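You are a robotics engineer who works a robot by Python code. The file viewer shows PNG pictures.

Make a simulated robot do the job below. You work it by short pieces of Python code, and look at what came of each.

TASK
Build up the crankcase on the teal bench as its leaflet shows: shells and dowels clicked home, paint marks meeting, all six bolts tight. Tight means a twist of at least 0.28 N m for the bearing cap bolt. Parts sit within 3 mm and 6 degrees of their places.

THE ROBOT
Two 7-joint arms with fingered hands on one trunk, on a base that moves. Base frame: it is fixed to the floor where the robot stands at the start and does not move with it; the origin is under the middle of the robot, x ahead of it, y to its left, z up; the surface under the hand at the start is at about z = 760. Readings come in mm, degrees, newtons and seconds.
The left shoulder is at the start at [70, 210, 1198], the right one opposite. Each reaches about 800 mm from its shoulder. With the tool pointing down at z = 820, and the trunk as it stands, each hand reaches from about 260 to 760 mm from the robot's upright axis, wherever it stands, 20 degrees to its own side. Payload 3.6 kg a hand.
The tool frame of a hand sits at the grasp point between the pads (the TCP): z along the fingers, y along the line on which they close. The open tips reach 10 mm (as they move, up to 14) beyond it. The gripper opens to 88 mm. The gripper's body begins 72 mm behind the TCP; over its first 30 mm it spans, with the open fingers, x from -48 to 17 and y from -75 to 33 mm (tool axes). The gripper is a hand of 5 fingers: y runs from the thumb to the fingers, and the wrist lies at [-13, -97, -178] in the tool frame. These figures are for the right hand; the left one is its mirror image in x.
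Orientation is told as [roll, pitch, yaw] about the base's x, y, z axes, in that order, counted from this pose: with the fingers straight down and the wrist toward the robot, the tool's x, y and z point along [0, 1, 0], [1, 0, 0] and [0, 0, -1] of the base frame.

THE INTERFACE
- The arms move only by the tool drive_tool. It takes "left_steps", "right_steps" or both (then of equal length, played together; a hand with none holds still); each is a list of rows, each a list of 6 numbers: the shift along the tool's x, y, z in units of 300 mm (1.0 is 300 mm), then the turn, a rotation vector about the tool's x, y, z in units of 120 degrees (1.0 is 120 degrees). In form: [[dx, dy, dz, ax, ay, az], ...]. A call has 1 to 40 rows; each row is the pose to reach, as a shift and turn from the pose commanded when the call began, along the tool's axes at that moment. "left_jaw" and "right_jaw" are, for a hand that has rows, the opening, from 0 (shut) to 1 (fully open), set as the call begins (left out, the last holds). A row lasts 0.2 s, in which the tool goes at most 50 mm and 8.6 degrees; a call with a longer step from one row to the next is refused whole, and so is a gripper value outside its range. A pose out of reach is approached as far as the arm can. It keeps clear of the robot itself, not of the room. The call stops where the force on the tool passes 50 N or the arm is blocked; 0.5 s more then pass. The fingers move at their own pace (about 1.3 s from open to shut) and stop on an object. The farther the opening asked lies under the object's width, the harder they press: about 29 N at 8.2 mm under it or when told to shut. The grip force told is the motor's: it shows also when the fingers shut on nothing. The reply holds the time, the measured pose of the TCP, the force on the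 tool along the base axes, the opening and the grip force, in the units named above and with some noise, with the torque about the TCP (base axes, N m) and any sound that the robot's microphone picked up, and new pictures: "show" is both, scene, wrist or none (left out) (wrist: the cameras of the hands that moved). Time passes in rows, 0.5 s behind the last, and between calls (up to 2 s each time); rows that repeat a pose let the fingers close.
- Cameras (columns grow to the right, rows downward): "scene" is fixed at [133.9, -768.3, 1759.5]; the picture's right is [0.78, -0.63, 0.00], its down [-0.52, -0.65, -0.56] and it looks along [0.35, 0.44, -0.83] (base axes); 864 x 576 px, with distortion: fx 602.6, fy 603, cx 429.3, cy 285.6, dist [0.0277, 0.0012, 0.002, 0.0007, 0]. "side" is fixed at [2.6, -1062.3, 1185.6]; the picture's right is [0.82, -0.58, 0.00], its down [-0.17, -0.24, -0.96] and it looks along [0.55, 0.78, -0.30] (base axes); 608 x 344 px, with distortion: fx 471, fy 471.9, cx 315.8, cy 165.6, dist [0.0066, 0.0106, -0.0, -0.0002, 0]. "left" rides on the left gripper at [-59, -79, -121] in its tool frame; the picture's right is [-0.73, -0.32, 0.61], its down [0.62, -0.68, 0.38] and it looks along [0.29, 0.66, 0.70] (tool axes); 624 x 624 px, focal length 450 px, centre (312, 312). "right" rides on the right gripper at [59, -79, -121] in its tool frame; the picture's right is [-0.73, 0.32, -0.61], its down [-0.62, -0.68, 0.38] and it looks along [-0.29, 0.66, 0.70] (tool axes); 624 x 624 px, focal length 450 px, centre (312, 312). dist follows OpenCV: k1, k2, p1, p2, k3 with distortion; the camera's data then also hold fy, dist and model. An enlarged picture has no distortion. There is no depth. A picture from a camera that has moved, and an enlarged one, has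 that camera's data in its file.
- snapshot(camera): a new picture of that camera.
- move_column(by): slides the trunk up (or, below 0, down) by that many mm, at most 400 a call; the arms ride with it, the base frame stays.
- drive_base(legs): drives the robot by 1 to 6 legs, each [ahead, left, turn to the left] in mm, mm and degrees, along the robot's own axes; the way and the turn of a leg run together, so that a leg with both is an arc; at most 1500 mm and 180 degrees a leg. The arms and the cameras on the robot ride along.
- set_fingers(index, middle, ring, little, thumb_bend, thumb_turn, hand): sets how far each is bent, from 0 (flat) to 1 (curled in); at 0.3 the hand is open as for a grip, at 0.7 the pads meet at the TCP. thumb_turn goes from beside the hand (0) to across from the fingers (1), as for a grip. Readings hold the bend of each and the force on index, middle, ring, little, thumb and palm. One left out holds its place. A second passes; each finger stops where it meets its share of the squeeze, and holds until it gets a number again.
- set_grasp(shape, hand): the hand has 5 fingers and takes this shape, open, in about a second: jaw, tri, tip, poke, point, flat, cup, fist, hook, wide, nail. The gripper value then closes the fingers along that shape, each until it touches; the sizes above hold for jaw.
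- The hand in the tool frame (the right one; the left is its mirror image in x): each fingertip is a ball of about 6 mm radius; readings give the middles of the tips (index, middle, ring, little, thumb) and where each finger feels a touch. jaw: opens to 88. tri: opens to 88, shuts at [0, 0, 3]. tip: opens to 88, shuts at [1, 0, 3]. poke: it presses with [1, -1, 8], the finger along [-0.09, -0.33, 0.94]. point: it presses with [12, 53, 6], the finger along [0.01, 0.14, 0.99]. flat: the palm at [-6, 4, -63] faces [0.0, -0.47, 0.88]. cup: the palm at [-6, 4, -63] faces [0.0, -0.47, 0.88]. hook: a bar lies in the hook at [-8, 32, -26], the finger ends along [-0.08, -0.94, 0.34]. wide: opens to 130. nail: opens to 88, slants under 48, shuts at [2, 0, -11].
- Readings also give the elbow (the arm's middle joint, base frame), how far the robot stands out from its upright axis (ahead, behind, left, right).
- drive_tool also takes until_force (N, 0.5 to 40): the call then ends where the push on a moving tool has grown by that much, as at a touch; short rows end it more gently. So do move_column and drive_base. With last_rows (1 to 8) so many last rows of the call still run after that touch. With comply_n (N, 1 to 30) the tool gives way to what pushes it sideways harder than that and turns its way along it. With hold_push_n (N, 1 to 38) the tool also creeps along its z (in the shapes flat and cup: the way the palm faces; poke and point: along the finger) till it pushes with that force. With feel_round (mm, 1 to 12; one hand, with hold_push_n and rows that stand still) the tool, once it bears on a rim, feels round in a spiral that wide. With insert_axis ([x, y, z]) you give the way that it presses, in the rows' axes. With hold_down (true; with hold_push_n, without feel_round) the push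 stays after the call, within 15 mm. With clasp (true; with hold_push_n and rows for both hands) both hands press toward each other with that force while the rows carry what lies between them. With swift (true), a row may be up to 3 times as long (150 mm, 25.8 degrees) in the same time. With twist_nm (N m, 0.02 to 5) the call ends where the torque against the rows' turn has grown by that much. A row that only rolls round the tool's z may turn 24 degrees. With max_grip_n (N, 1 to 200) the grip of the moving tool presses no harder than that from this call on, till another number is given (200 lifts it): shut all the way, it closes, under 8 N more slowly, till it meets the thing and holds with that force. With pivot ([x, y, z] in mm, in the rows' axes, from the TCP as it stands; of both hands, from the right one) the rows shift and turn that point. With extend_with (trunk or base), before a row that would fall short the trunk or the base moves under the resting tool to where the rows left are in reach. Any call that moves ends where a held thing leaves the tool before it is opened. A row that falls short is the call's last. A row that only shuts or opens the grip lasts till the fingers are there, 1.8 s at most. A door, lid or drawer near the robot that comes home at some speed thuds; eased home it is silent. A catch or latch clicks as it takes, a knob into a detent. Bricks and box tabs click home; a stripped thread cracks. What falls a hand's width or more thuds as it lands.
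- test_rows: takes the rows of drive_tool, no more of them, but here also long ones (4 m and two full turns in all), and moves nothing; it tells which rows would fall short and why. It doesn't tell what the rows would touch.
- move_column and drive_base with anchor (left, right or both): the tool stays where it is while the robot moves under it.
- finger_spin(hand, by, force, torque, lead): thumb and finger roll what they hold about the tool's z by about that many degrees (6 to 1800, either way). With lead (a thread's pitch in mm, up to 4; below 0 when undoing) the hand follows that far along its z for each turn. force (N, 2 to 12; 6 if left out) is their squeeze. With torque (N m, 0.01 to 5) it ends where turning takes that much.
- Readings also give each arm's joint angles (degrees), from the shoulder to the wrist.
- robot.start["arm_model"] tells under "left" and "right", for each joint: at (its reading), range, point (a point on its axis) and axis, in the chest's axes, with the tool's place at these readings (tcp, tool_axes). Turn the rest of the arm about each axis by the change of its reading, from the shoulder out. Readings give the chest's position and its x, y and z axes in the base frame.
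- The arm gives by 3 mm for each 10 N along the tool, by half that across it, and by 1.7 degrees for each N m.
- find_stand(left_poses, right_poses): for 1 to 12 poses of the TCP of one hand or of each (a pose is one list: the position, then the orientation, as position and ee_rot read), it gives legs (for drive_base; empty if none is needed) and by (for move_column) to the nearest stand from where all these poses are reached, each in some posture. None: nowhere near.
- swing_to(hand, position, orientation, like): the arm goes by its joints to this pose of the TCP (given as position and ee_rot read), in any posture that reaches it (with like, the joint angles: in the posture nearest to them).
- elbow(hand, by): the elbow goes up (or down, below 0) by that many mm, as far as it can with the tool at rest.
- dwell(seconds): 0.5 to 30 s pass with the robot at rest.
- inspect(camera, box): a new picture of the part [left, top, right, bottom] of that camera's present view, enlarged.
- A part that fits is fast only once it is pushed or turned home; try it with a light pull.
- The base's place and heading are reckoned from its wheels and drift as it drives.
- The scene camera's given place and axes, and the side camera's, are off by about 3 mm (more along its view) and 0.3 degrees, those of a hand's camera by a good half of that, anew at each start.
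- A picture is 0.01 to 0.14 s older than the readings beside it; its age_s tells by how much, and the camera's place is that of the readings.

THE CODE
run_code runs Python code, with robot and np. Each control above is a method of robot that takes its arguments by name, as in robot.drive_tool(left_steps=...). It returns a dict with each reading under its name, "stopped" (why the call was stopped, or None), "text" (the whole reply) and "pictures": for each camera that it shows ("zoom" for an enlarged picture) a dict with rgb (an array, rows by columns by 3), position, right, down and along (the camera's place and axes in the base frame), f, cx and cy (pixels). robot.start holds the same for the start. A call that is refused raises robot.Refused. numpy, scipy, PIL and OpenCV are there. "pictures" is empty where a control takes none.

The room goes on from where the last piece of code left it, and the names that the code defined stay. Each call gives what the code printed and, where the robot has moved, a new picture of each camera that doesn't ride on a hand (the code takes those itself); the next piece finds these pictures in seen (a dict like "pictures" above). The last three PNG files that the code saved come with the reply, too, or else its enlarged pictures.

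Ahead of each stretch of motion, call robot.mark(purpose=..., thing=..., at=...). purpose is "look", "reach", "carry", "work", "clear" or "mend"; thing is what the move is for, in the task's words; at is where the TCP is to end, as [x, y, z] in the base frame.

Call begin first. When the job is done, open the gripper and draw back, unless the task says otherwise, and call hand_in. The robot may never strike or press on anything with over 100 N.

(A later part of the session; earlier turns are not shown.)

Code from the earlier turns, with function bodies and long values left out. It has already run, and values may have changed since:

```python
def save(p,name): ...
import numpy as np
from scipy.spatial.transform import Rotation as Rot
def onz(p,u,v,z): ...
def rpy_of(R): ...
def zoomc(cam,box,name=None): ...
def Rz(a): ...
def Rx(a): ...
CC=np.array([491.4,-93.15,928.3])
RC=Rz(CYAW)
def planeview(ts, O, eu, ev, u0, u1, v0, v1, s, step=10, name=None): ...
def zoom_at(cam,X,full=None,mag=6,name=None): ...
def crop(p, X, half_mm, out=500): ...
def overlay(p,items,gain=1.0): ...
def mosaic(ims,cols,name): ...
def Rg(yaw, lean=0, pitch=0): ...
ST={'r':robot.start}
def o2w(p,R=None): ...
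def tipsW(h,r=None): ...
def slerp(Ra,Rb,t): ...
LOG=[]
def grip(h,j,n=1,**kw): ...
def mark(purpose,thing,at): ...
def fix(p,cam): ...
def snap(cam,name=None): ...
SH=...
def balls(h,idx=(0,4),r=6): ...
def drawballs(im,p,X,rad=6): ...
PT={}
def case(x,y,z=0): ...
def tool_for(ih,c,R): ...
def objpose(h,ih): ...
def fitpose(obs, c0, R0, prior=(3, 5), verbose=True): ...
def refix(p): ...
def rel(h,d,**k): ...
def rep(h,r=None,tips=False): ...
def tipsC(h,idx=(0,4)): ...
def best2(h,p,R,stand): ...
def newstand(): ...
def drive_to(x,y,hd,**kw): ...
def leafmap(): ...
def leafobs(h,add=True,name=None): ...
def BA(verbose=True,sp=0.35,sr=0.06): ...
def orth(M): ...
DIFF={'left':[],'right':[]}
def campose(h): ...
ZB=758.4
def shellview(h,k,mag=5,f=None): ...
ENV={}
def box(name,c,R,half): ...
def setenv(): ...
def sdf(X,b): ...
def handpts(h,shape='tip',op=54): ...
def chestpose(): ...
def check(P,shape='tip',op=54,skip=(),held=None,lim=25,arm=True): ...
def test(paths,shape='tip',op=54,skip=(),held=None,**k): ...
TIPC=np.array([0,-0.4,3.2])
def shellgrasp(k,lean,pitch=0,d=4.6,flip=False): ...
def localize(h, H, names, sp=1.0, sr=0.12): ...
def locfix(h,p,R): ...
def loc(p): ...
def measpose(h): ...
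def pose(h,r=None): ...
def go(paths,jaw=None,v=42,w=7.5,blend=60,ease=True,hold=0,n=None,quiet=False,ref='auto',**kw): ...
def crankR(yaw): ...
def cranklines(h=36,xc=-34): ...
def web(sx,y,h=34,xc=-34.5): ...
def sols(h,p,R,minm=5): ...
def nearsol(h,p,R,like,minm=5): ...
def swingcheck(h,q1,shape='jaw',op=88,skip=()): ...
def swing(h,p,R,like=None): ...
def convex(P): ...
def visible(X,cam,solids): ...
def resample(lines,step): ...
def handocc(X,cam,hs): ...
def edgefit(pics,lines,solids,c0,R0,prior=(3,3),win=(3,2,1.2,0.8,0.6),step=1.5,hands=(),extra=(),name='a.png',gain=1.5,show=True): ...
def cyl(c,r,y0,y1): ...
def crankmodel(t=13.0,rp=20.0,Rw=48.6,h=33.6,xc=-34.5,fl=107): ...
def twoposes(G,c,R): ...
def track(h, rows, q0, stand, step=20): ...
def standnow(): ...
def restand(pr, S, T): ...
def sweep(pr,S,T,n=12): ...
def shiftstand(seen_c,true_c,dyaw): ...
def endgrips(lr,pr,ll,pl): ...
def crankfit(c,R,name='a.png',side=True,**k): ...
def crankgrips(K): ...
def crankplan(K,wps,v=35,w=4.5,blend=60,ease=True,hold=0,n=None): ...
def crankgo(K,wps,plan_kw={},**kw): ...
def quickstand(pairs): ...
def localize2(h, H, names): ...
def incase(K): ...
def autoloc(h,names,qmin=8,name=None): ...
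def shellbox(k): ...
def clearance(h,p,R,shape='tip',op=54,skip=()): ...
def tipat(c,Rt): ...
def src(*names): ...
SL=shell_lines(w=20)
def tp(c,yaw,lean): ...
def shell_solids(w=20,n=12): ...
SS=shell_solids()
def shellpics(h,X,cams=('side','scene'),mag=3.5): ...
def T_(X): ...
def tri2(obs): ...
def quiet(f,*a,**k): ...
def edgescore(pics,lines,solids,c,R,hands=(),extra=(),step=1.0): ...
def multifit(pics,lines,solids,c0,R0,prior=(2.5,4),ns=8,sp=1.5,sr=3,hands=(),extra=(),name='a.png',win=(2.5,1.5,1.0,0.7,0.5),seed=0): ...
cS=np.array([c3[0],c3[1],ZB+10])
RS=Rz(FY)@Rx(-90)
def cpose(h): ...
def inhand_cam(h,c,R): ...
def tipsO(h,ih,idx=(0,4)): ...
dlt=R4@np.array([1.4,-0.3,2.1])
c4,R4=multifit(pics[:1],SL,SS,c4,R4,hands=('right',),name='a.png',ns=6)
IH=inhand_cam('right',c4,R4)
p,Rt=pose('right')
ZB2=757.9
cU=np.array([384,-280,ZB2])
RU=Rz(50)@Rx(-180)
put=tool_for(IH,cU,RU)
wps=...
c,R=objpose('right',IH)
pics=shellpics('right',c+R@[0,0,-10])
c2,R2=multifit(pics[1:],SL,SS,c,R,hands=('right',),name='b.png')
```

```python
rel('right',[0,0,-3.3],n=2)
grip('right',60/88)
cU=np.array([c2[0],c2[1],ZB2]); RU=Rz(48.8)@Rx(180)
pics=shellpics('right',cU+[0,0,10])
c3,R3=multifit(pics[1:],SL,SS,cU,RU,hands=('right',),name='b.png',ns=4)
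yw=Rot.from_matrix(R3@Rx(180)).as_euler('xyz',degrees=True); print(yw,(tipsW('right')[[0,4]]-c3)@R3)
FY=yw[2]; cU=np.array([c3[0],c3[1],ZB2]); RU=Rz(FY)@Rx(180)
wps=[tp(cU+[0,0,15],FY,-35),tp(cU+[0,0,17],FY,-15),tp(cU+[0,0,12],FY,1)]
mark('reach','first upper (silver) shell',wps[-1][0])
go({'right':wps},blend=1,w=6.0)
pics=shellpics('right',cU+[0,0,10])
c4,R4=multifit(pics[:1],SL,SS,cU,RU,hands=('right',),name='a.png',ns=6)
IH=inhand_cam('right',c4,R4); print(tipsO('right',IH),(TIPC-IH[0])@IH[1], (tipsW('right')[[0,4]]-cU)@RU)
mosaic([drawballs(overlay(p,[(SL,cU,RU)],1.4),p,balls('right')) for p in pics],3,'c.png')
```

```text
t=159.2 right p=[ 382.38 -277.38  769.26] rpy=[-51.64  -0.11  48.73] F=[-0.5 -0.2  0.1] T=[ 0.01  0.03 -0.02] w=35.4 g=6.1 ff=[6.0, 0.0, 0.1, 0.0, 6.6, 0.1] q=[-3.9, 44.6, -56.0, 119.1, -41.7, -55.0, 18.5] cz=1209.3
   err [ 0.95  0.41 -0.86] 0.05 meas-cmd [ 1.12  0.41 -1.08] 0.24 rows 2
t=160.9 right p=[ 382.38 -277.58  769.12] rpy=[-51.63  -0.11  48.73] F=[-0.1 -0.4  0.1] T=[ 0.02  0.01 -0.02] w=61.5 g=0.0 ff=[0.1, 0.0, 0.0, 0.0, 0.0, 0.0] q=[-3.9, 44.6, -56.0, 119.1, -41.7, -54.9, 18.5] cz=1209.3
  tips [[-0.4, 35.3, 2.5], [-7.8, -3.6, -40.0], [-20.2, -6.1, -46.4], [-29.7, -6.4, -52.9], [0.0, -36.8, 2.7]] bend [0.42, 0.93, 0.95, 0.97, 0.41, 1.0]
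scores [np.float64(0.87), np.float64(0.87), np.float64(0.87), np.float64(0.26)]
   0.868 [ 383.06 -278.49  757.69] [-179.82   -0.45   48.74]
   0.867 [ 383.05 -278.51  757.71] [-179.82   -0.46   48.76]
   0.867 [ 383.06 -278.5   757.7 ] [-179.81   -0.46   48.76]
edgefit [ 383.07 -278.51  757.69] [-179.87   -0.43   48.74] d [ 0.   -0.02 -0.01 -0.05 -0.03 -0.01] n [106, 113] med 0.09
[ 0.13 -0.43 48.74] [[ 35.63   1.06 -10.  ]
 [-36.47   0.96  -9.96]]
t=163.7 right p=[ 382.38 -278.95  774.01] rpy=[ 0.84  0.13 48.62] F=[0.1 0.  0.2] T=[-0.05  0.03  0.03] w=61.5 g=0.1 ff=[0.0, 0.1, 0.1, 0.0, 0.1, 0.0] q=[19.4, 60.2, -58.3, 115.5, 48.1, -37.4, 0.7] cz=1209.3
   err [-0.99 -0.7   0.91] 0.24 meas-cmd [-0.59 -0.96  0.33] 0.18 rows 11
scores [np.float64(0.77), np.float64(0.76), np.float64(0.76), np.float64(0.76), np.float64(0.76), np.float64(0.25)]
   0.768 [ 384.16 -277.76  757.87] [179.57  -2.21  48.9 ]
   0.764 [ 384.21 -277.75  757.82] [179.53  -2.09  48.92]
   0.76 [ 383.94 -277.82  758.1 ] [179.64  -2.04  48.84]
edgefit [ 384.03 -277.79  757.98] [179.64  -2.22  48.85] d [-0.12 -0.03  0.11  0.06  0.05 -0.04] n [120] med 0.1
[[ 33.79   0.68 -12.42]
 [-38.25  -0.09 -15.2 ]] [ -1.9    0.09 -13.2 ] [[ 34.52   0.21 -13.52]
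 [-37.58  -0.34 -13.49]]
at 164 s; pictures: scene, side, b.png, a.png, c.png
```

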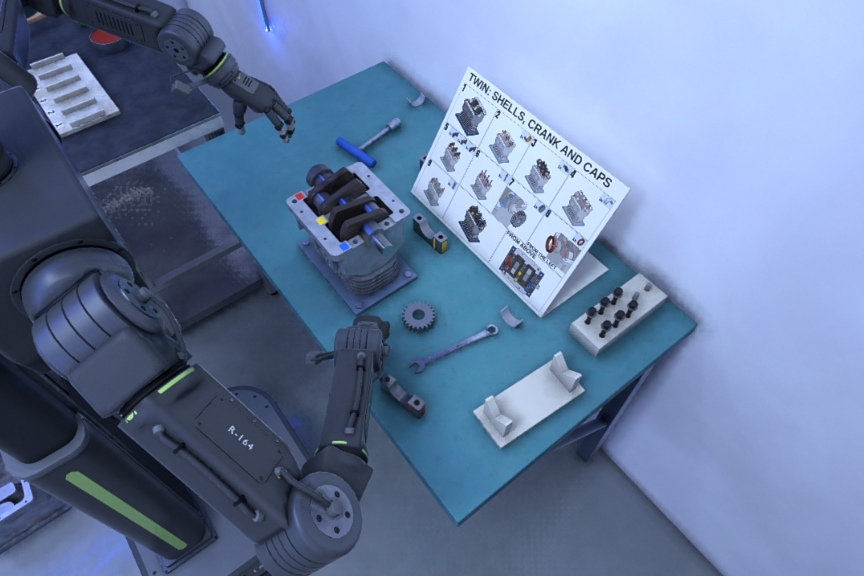

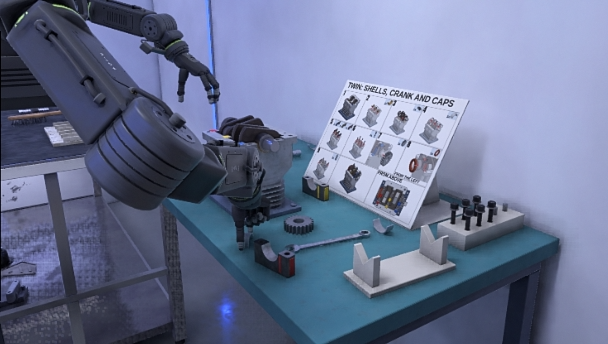

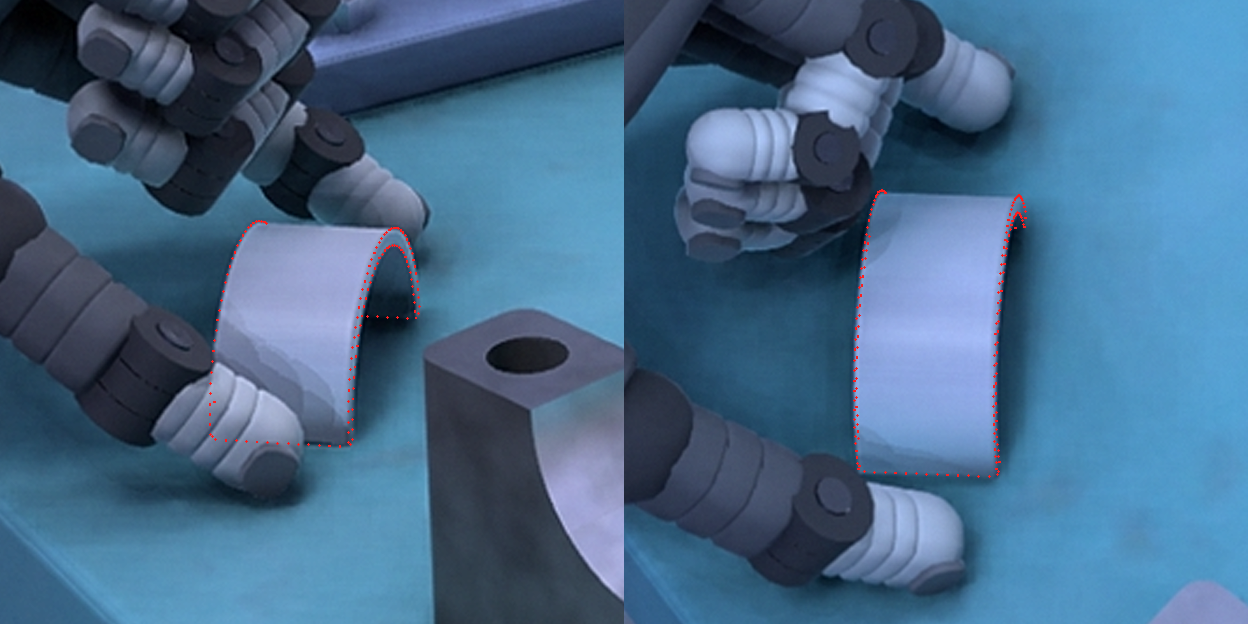

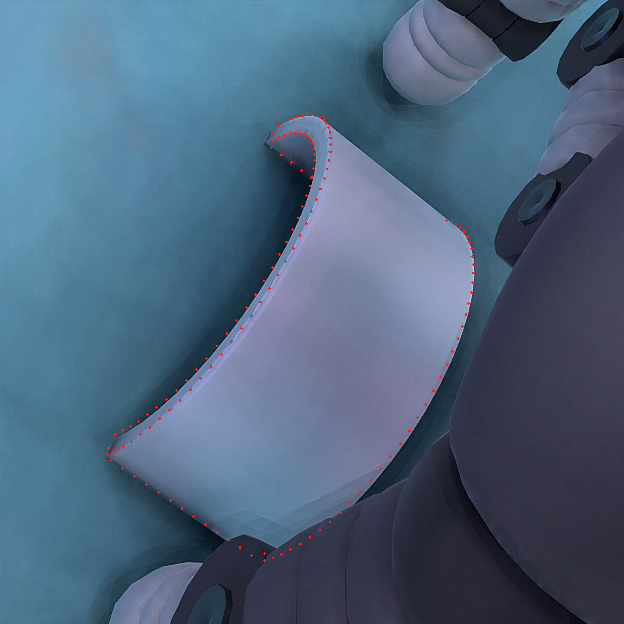

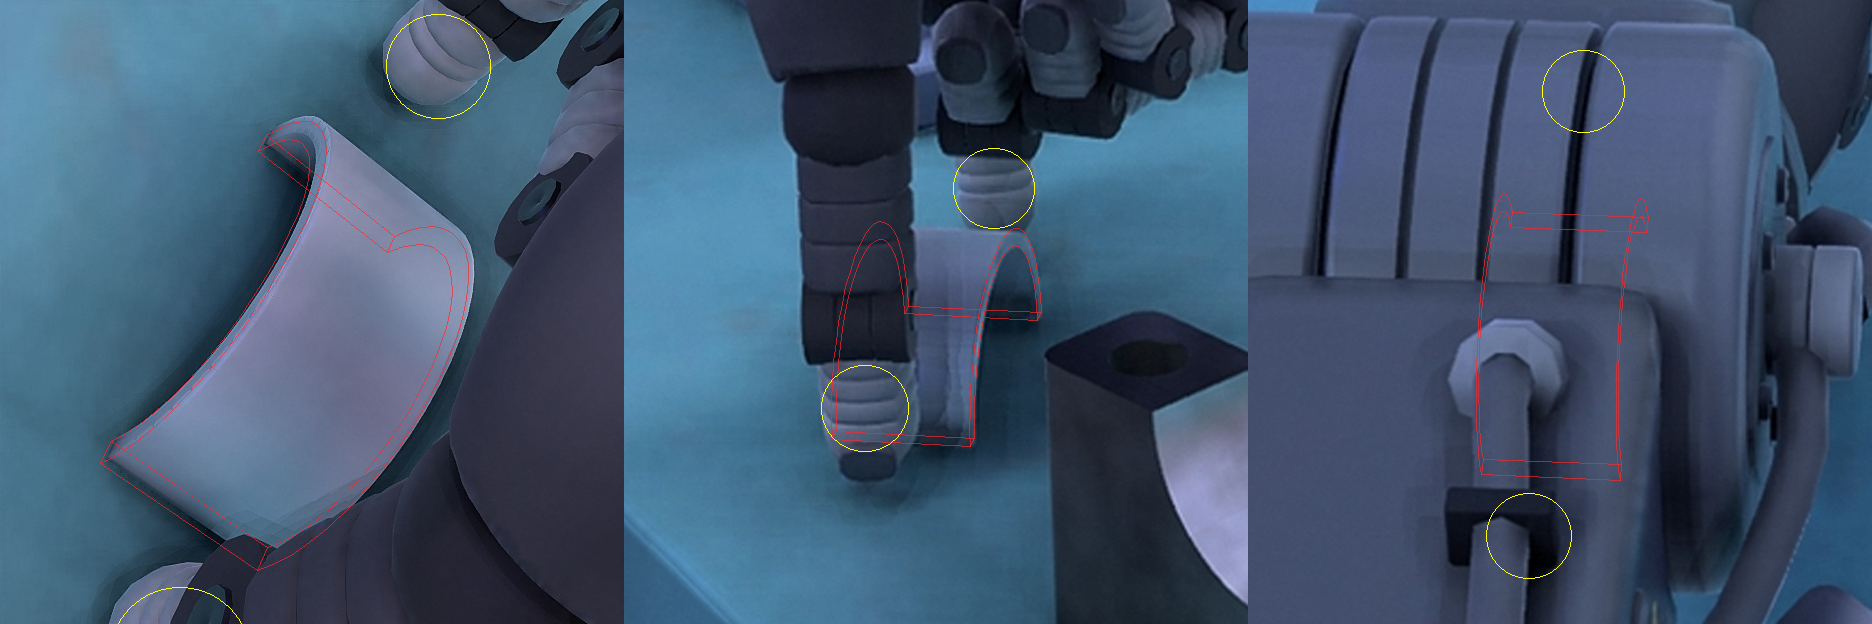

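```python
p,Rt=pose('right')
dlt=Rz(FY)@np.array([1.6,0,-4.4])
go({'right':[(p+dlt,Rt)]},jaw={'right':0},n=2,hold=5,max_grip_n=6)
rep('right',tips=True)
pics=shellpics('right',cU+[0,0,10],cams=('side',))
c4,R4=multifit(pics[:1],SL,SS,cU,RU,hands=('right',),name='a.png',ns=6,prior=(2.5,1.5),sr=1.5)
IH=inhand_cam('right',c4,R4); print(tipsO('right',IH),(TIPC-IH[0])@IH[1], (tipsW('right')[[0,4]]-cU)@RU)
mosaic([drawballs(overlay(p,[(SL,cU,RU)],1.6),p,balls('right')) for p in pics],3,'c.png')
```

```text
t=165.6 right p=[ 383.22 -277.46  769.69] rpy=[ 0.87  0.15 48.63] F=[ 1.  -0.3  0.7] T=[0.01 0.01 0.01] w=36.3 g=5.9 ff=[6.4, 0.0, 0.0, 0.0, 5.6, 0.1] q=[19.3, 59.5, -58.5, 114.8, 47.8, -37.4, 0.6] cz=1209.3
   err [-0.22  0.28  0.08] 0.04 meas-cmd [-0.69 -0.27  0.33] 0.12 rows 7
t=165.6 right p=[ 383.22 -277.46  769.69] rpy=[ 0.87  0.15 48.63] F=[ 1.  -0.3  0.7] T=[0.01 0.01 0.01] w=36.3 g=5.9 ff=[6.4, 0.0, 0.0, 0.0, 5.6, 0.1] q=[19.3, 59.5, -58.5, 114.8, 47.8, -37.4, 0.6] cz=1209.3
  tips [[-0.1, 22.3, 3.5], [-7.1, -3.2, -44.7], [-21.3, -5.6, -50.2], [-30.5, -7.0, -54.6], [-0.1, -27.8, 3.0]] bend [0.55, 0.97, 0.98, 0.99, 0.52, 1.0]
scores [np.float64(0.72), np.float64(0.72), np.float64(0.72), np.float64(0.71), np.float64(0.71), np.float64(0.45)]
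   0.722 [ 384.31 -277.63  756.98] [179.67  -1.63  49.09]
   0.721 [ 384.38 -277.59  756.88] [179.7   -1.63  49.12]
   0.718 [ 384.56 -277.54  756.68] [179.68  -2.07  49.16]
edgefit [ 384.5  -277.56  756.76] [179.7   -1.98  49.14] d [ 0.2   0.07 -0.23  0.29 -0.21  0.05] n [103] med 0.09
[[ 21.32  -0.37  -8.8 ]
 [-28.73  -0.82 -11.18]] [-1.35 -0.67 -9.95] [[ 23.18  -0.49  -8.23]
 [-26.92  -0.57  -8.86]]
at 166 s; pictures: scene, side, a.png, c.png
```

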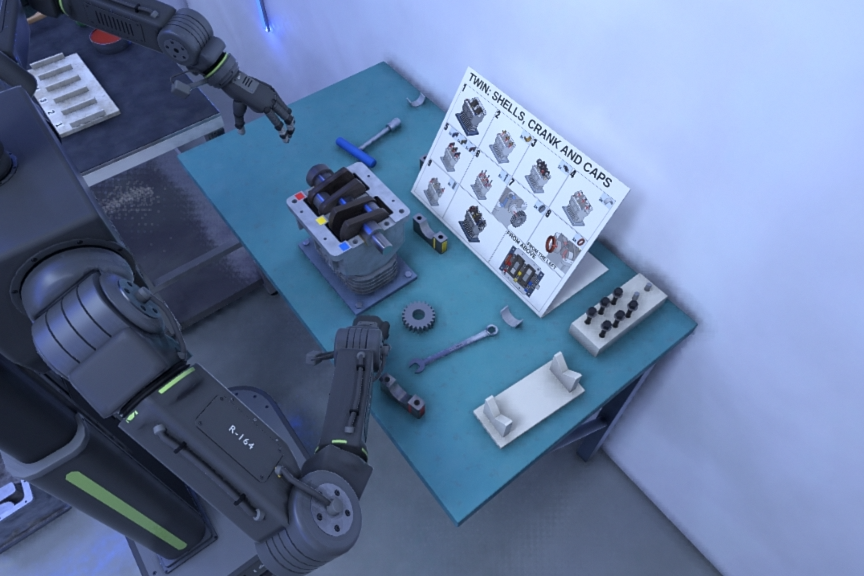

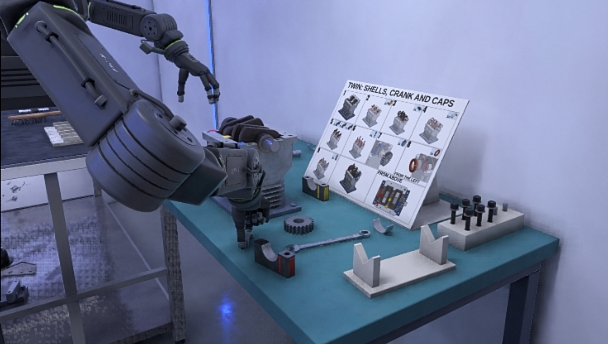

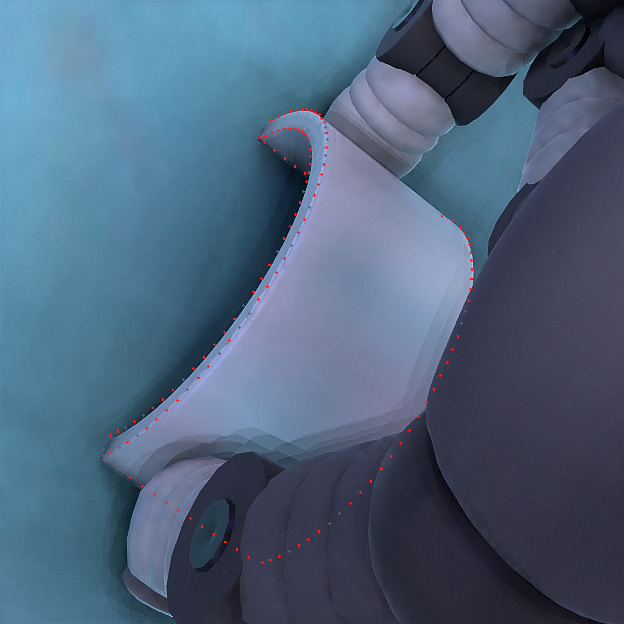

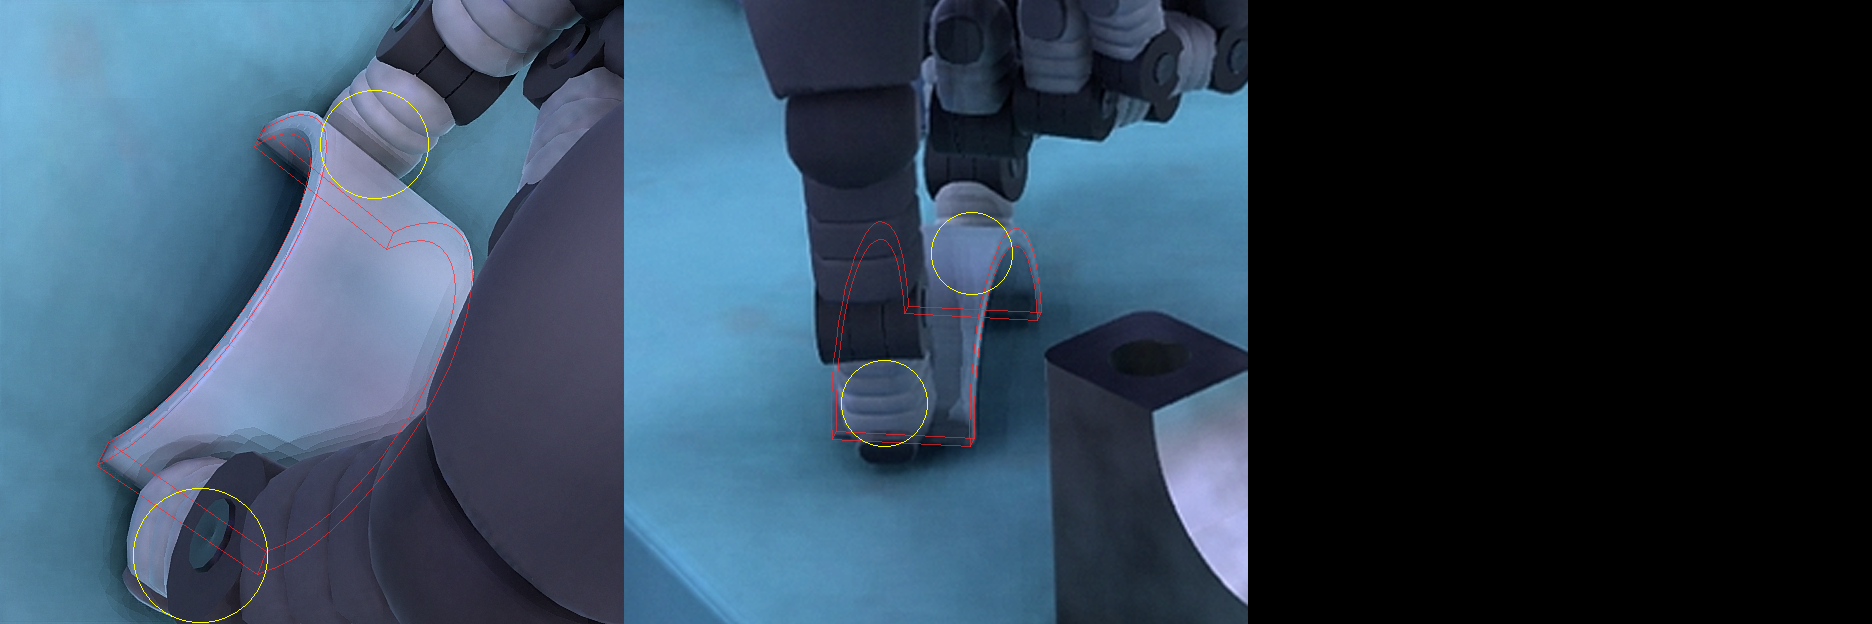

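```python
p,Rt=pose('right')
cI=np.array([c4[0]-0.4,c4[1]-0.3,757.5]); IH=inhand_cam('right',cI,Rz(48.9)@Rx(180)); print(IH[0],(TIPC-IH[0])@IH[1])
RJ=RC@Rx(180)
tg=tool_for(IH,case(0,0,40),RJ); print(tg[0],rpy_of(tg[1]))
wps=[(p+[0,0,60],Rt),(np.array([410,-235,985.]),Rg(25,1)),(tg[0]+[-8,-14,22],Rg(2,1)),tg]
P=test({'right':wps},op=38,blend=[50,70,20],v=36)
v,Q=track('right',P['right'],ST['r']['right_joint angles'],standnow()+(1210,)); print(v,np.round(Q[::2]) if Q is not None else None)
print([tuple(np.round((p-CC)@RC).astype(int).tolist()) for p,R in P['right']]); print(pose('left'))
```

```text
[-0.75  0.84 12.34] [-1.21 -0.61 -9.15]
[491.59 -92.96 980.56] [ 0.9   0.17 -1.47]
13 rows: ['every row is in reach']
right hand clearance {'bench': (14.6, 0, (0, -25, 3)), 'crankin': (7.9, 12, (0, -25, 3))} 
   arm (min,max over elbow, row) {} 
   margins [27, 23, 18, 13, 9, 6, 6, 8, 12, 18, 20, 21, 20]
5.544112433458422 [[  34.   64.  -76.  117.   46.  -32.   10.]
 [  62.   68.  -99.  126.   43.  -34.   28.]
 [  94.   65. -123.  135.   39.  -41.   54.]
 [ 119.   49. -138.  138.   41.  -45.   84.]
 [ 113.   37. -123.  132.   50.  -59.   94.]
 [ 107.   24. -113.  120.   56.  -70.  101.]
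 [ 103.   18. -113.  113.   55.  -73.  105.]]
[(-105, -186, -145), (-105, -185, -117), (-102, -181, -83), (-97, -173, -50), (-92, -164, -18), (-85, -153, 14), (-75, -134, 41), (-60, -108, 58), (-44, -79, 65), (-28, -49, 70), (-13, -21, 72), (-4, -5, 61), (-1, 1, 52)]
(array([449.87, 109.18, 989.64]), array([[ 0.77,  0.64, -0.  ],
       [ 0.64, -0.77, -0.01],
       [-0.  ,  0.  , -1.  ]]))
at 166 s; pictures: scene, side
```

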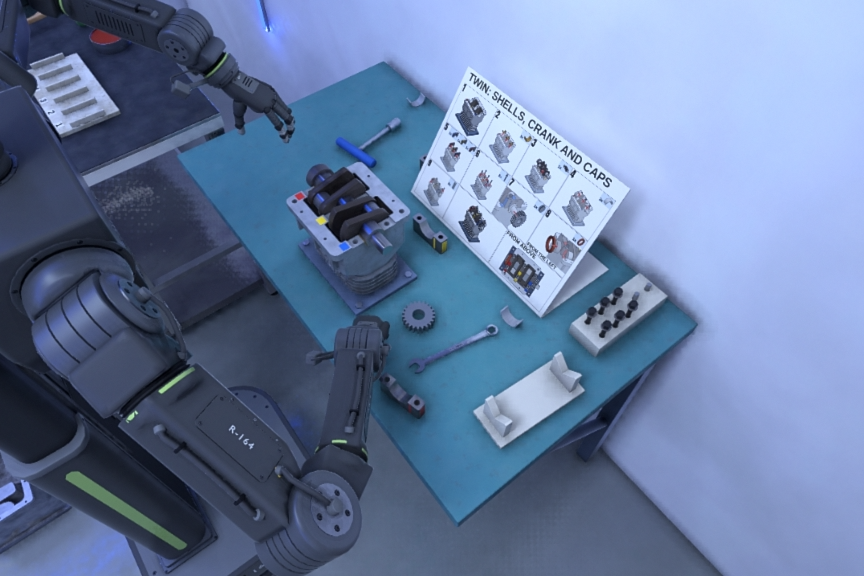

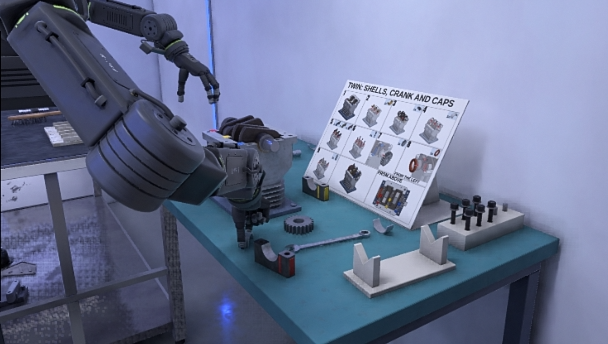

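```python
wps=[(p+[4,0,45],Rt),(np.array([480,-290,950.]),Rg(30,1)),(np.array([492,-200,1005.]),Rg(12,1)),(tg[0]+[0,-12,20],Rg(0,1)),tg]
P=test({'right':wps},op=38,blend=[40,70,50,18],v=36)
v,Q=track('right',P['right'],ST['r']['right_joint angles'],standnow()+(1210,)); print(v,np.round(Q[::2]) if Q is not None else None)
assert v>10
mark('carry','first upper (silver) shell',tool_for(IH,case(0,0,0),RJ)[0])
go({'right':wps},blend=[40,70,50,18],v=34)
rep('right',tips=True)
print([k for k in PT]); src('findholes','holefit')
f=snap('right','a.png'); l=snap('left','b.png')
```

```text
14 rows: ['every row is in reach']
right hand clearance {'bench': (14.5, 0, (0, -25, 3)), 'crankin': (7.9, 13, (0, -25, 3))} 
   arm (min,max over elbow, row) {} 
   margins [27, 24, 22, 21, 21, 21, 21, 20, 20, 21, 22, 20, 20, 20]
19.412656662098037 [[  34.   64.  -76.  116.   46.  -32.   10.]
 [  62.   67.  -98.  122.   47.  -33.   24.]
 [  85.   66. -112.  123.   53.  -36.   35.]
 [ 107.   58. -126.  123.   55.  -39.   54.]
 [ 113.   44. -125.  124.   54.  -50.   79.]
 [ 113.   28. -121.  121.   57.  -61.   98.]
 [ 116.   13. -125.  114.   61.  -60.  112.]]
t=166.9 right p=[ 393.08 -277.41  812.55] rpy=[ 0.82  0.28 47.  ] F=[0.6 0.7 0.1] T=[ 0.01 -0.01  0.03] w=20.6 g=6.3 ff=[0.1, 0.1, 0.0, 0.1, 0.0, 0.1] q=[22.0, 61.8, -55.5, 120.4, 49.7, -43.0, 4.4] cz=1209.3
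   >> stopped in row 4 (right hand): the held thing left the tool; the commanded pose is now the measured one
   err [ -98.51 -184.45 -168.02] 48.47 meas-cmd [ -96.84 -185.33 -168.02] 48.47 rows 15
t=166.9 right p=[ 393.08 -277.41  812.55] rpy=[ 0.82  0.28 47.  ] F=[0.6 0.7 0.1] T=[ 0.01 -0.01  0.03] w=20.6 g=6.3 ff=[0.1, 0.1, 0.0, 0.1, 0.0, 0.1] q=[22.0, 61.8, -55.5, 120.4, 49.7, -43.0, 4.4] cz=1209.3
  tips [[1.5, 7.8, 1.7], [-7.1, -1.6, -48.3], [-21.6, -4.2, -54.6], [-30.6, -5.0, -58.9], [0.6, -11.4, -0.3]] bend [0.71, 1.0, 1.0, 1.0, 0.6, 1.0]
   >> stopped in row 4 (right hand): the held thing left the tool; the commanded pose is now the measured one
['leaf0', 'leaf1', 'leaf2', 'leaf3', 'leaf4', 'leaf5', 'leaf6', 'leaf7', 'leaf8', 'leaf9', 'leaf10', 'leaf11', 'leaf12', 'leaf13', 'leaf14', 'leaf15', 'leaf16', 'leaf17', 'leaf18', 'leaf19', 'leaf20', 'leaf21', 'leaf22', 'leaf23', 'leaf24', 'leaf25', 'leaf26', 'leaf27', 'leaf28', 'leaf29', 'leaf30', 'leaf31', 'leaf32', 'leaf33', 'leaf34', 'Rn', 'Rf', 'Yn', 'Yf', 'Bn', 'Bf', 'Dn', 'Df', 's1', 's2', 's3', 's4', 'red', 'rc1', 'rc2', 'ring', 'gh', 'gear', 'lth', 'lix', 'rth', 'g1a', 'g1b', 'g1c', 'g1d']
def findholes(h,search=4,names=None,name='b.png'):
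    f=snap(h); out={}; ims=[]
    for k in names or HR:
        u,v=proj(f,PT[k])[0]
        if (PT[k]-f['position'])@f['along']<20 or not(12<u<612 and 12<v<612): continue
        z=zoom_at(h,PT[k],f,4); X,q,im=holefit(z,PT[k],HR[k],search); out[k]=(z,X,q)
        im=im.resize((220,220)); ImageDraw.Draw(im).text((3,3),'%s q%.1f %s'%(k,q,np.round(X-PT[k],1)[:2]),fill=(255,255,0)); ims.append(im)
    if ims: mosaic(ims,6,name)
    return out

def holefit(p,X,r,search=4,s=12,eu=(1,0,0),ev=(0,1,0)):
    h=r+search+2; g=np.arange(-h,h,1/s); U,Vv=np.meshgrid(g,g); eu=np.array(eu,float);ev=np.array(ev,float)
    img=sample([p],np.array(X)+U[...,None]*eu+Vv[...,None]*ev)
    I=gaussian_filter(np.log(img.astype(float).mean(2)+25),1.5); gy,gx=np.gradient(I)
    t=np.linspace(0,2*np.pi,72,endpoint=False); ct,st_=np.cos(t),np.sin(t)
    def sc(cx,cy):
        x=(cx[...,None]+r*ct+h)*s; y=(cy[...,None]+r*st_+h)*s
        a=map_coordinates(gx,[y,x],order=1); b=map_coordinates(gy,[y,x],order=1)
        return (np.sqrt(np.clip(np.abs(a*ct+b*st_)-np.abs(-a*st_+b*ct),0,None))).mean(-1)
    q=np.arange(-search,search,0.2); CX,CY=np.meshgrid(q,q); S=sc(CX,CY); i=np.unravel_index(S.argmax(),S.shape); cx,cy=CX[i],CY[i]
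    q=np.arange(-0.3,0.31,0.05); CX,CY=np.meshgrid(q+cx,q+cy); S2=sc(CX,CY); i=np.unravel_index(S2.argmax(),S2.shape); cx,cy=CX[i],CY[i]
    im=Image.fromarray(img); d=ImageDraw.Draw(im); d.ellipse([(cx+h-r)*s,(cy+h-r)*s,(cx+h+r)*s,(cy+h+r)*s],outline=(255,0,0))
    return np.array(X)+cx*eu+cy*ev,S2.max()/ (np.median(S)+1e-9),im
at 168 s; pictures: scene, side, a.png, b.png
```

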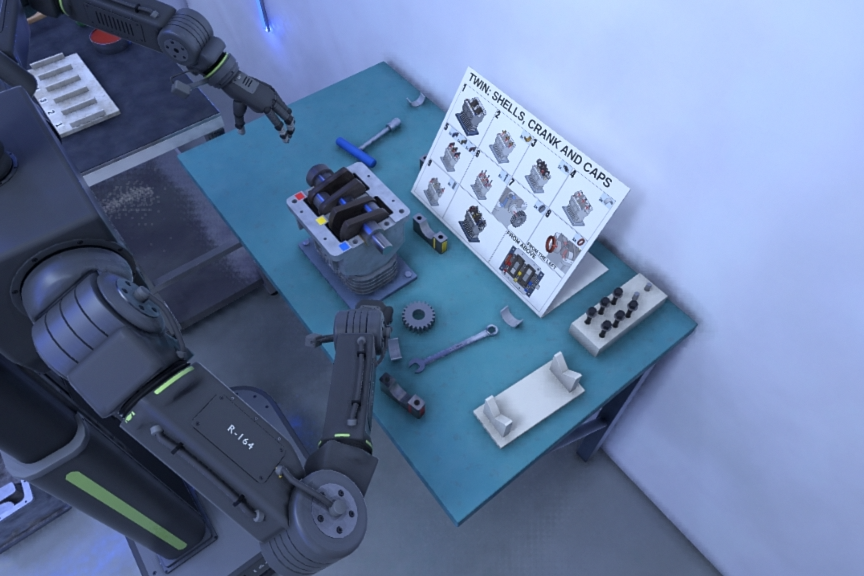

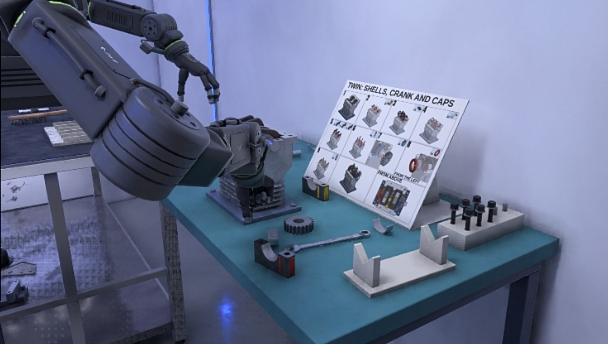

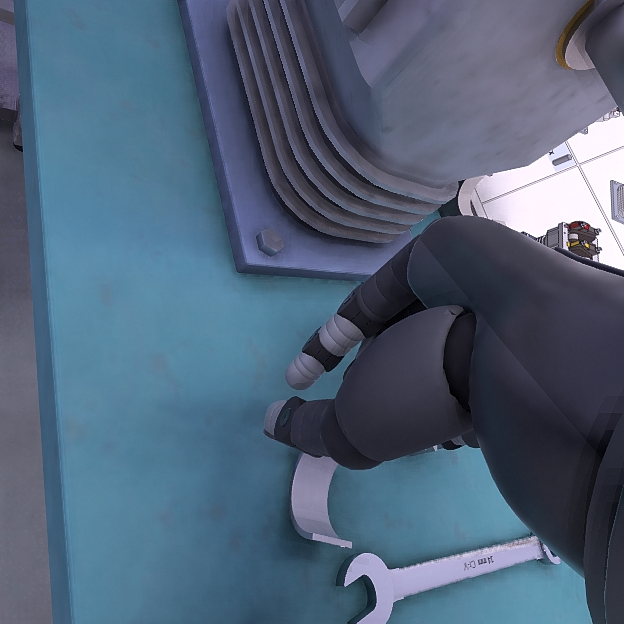

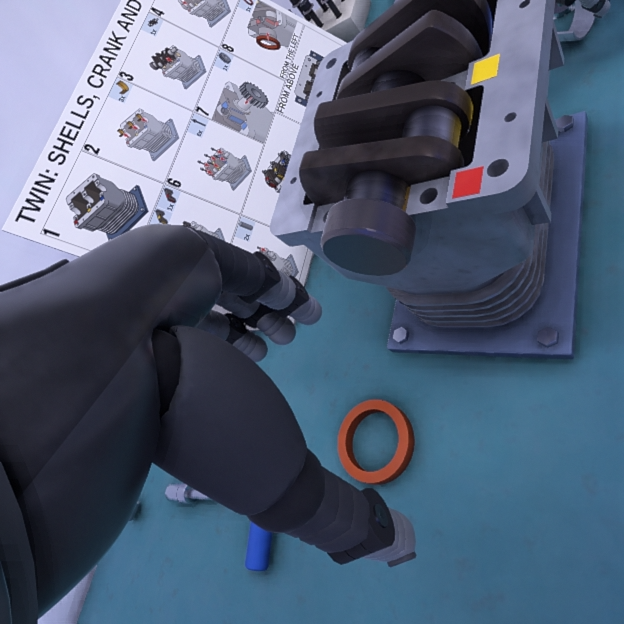

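```python
print(LOG[-1][:400])
X=onz(f,322,505,ZB+10); print(X)
pics=shellpics('right',X,cams=('side','scene'),mag=3.0)
mosaic([np.clip(p['rgb']*1.4,0,255).astype(np.uint8) for p in pics],3,'a.png')
sS=snap('scene'); Xs=onz(sS,395,349,ZB+12); print(Xs)
z=crop(zoom_at('scene',Xs),Xs,70,624); save(z,'b.png')
```

```text
clock: 166.9
left_position: [447.3, 114.7, 990.6]
left_ee_rot: [-0.4, -0.3, -49.5]
left_force: [-0.4, -0.1, 0.5]
left_torque: [-0.02, -0.01, 0.0]
left_gripper_width: 75.0
left_finger_force: 0.1
left_shape: jaw
left_bend: [0.36, 0.35, 0.35, 0.36, 0.36, 0.98]
left_finger forces: [0.1, 0.1, 0.0, 0.1, 0.0, 0.0]
left_fingertips: [[-5.4, 43.9, 2.3], [8.8, 44.2, 2.4], [23.1, 44.7, 0.0], [36.1, 43.2, -13.
[ 423.55 -318.91  768.4 ]
[ 428.24 -310.74  770.4 ]
at 168 s; pictures: a.png, b.png
```

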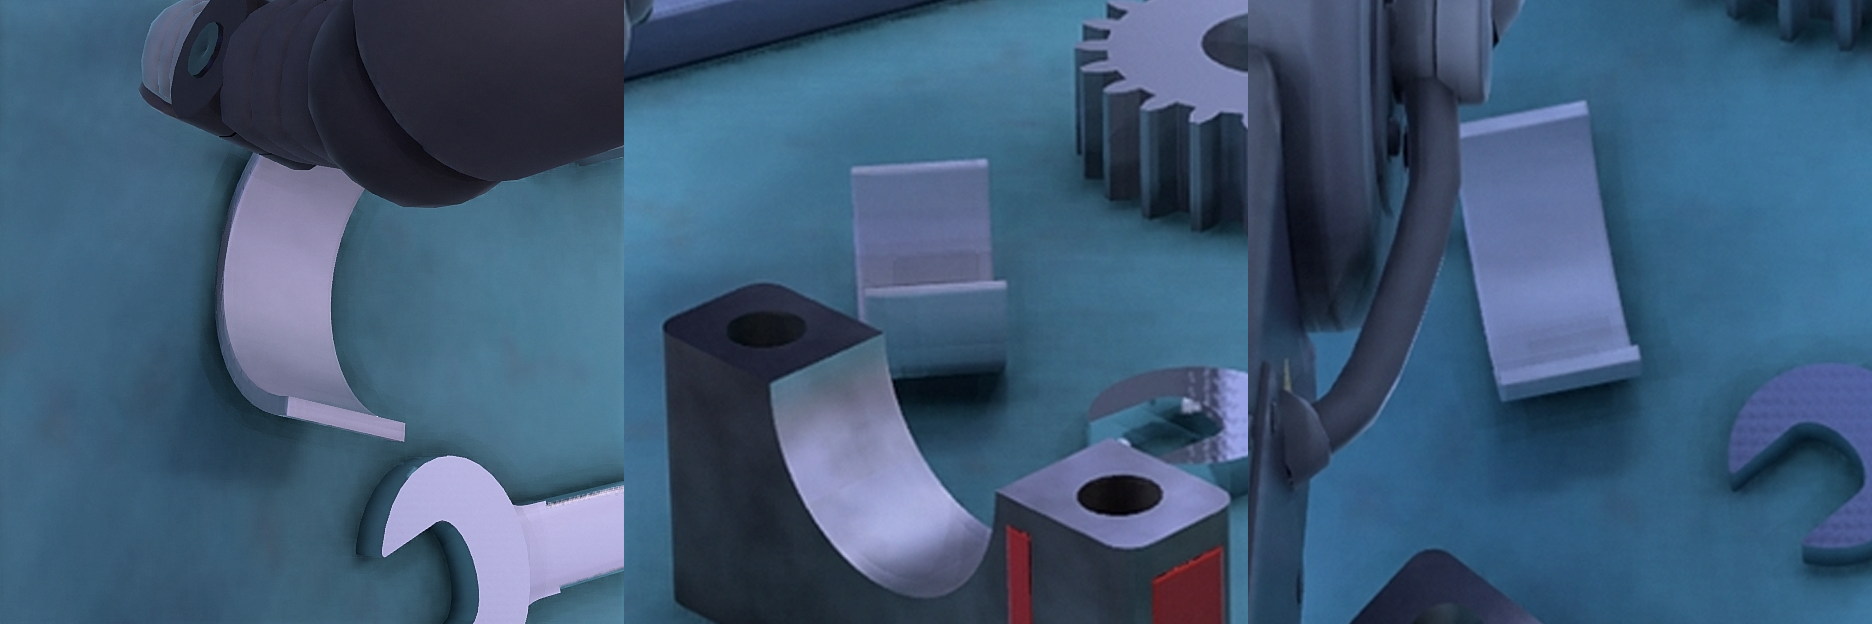

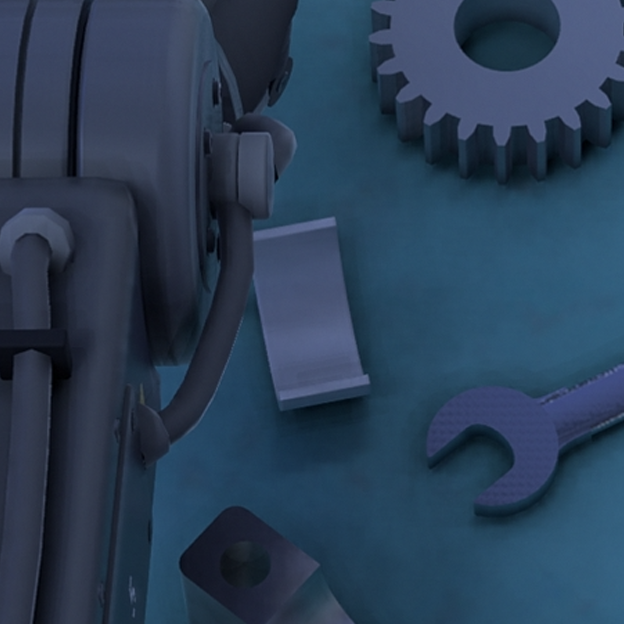

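```python
c0=np.array([423.5,-311.5,ZB2+21.5])
c1,R1=multifit(pics,SL,SS,c0,Rz(63),hands=('right',),name='a.png',ns=10,sp=2,sr=3,prior=(4,5))
SH['S1']=([c1[0],c1[1]],Rot.from_matrix(R1).as_euler('xyz',degrees=True)[2])
# bench front edge
sS=snap('scene')
for yy in(-200,-280,-340):
    X=np.array([330,yy,ZB2]); im=planeview([zoom_at('scene',X)],X[0]-30,X[0]+30,X[1]-30,X[1]+30,ZB2) if 0 else None
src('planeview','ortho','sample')
st=standnow()+(1210,)
for y in(-250,-280,-310):
    for yaw in(60,75,90,105):
        o=[]
        for lean in(-85,-60,-20,40):
            p,R=tp([365,y,ZB2+11],yaw,lean); b=best2('right',p,R,st); cl=clearance('right',p,R,op=60,skip=('bench',) if lean>-80 else ())
            o.append((lean,int(b[0]),round(cl[0],1),cl[1]))
        print(y,yaw,o)
```

```text
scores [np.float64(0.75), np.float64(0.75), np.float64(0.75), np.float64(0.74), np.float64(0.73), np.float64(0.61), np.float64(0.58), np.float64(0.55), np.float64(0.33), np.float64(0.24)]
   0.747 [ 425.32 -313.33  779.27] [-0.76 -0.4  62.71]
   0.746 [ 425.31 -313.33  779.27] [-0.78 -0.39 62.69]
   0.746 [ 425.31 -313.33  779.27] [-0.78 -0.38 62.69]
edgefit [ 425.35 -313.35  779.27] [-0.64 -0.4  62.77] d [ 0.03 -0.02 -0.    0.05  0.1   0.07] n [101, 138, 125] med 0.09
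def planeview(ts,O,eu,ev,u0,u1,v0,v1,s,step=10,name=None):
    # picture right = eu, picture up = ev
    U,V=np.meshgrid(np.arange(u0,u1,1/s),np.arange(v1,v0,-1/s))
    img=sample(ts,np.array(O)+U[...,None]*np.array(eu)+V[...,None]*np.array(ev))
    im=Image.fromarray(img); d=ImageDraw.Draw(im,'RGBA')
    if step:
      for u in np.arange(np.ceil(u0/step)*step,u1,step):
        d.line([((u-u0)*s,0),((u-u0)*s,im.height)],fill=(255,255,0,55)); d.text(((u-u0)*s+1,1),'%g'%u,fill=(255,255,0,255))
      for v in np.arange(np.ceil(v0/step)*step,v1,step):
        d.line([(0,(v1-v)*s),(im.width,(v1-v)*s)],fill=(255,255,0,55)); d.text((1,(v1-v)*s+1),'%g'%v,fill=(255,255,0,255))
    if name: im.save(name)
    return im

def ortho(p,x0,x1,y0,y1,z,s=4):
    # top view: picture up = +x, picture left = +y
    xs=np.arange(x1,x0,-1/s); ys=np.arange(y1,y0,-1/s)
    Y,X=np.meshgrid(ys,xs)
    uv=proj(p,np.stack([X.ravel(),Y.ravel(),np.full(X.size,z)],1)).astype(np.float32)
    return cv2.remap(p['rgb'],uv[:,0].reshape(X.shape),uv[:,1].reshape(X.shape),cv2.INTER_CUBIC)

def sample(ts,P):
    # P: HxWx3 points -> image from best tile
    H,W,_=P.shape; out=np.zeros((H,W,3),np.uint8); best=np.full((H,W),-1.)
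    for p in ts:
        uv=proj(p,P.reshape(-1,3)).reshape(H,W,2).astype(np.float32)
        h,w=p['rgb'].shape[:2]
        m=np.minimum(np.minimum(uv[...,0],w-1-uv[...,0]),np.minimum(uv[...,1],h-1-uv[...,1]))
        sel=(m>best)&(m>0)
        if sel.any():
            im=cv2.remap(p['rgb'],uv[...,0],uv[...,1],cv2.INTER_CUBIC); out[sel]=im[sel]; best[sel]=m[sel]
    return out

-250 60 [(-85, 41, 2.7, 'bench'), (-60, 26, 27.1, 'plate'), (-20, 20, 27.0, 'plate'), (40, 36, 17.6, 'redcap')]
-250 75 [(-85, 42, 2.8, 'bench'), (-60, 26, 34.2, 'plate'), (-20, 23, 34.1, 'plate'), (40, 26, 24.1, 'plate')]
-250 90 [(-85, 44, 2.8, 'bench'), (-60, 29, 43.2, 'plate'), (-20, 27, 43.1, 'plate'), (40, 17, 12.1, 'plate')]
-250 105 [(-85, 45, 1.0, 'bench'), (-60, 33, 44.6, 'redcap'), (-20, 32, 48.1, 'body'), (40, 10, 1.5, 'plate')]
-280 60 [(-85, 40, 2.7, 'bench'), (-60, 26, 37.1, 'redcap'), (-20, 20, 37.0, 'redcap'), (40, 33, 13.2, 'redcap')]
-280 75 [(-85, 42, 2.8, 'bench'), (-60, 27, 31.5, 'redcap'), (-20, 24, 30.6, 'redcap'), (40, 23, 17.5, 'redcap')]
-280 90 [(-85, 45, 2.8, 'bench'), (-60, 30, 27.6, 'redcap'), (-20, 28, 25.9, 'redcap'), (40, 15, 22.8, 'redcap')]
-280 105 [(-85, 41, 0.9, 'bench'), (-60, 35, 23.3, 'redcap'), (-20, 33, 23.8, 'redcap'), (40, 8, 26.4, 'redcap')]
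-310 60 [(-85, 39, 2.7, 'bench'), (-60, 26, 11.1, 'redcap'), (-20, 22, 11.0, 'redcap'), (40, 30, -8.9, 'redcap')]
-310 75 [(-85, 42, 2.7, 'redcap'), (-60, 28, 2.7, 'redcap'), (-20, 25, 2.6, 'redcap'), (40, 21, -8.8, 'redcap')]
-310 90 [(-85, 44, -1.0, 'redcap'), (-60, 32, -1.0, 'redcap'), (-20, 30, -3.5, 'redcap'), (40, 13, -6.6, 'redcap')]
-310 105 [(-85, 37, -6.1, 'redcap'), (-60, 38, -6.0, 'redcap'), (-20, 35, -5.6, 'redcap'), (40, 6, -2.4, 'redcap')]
at 168 s; pictures: a.png
```

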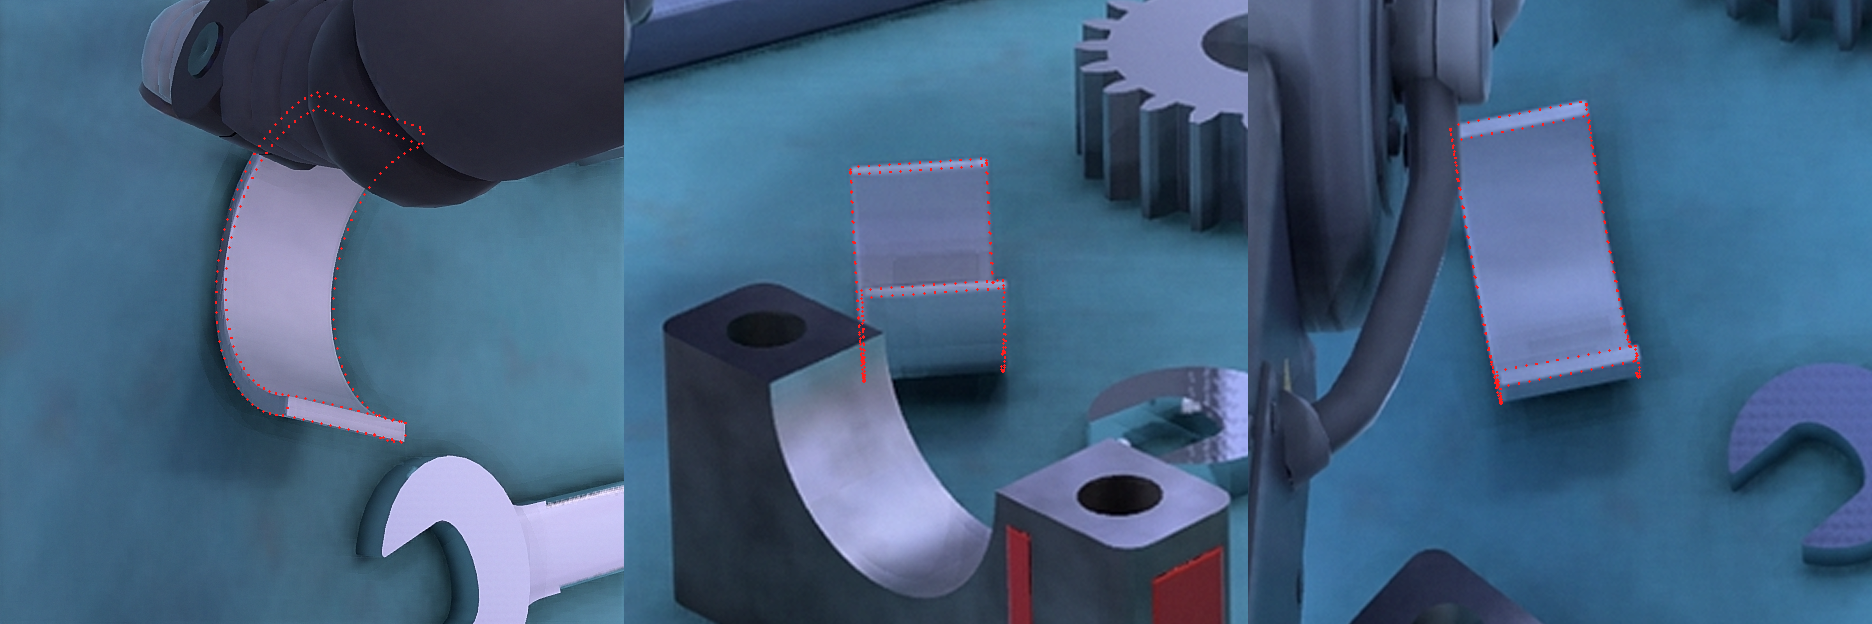

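```python
ZB2=757.8
def sgrasp(c,yaw,lean,d=4.3): return tp(np.array([c[0],c[1],ZB2+21.5-d]),yaw,lean)
y1=SH['S1'][1]
for lean in(-50,-55,-60,-65,-70):
    g=sgrasp(c1,y1,lean); print(lean,clearance('right',*g,op=60,skip=('bench',)),clearance('right',*g,op=60),np.round(best2('right',*g,st)[0]),np.round(best2('right',*g,st)[1]))
    S=handpts('right','tip',60); X=g[0]+S[:,:3]@g[1].T; dd=sdf(X,ENV['bench'])-S[:,3]; k=S[:,2]<-40; print('    body over bench',dd[k].min().round(1))
# edge of the bench from the hand camera
f=snap('right')
for u,v in((33,100),(44,300),(58,480),(68,600)): print(onz(f,u,v,ZB2))
save(zoomc('right',[0,250,156,406]),'a.png')
```

```text
-50 (7.837603102732434, 'redcap') (7.837603102732434, 'redcap') 28.0 [-24.   6.   3. 116.  34. -38. -96.]
    body over bench 33.6
-55 (7.599345497827034, 'redcap') (7.599345497827034, 'redcap') 29.0 [-26.   9.  -0. 115.  33. -29. -96.]
    body over bench 30.2
-60 (7.484047349992057, 'redcap') (7.484047349992057, 'redcap') 31.0 [ -27.    9.   -1.  113.   36.  -22. -102.]
    body over bench 26.7
-65 (7.457694383176321, 'redcap') (7.457694383176321, 'redcap') 33.0 [ -28.   12.   -5.  111.   34.  -13. -102.]
    body over bench 23.0
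-70 (7.487099413526547, 'redcap') (7.487099413526547, 'redcap') 35.0 [-28.  15.  -8. 109.  25.  -5. -93.]
    body over bench 19.1
[ 331.68 -119.34  757.8 ]
[ 328.14 -217.08  757.8 ]
[ 326.96 -282.93  757.8 ]
[ 326.49 -318.98  757.8 ]
at 168 s; pictures: a.png
```

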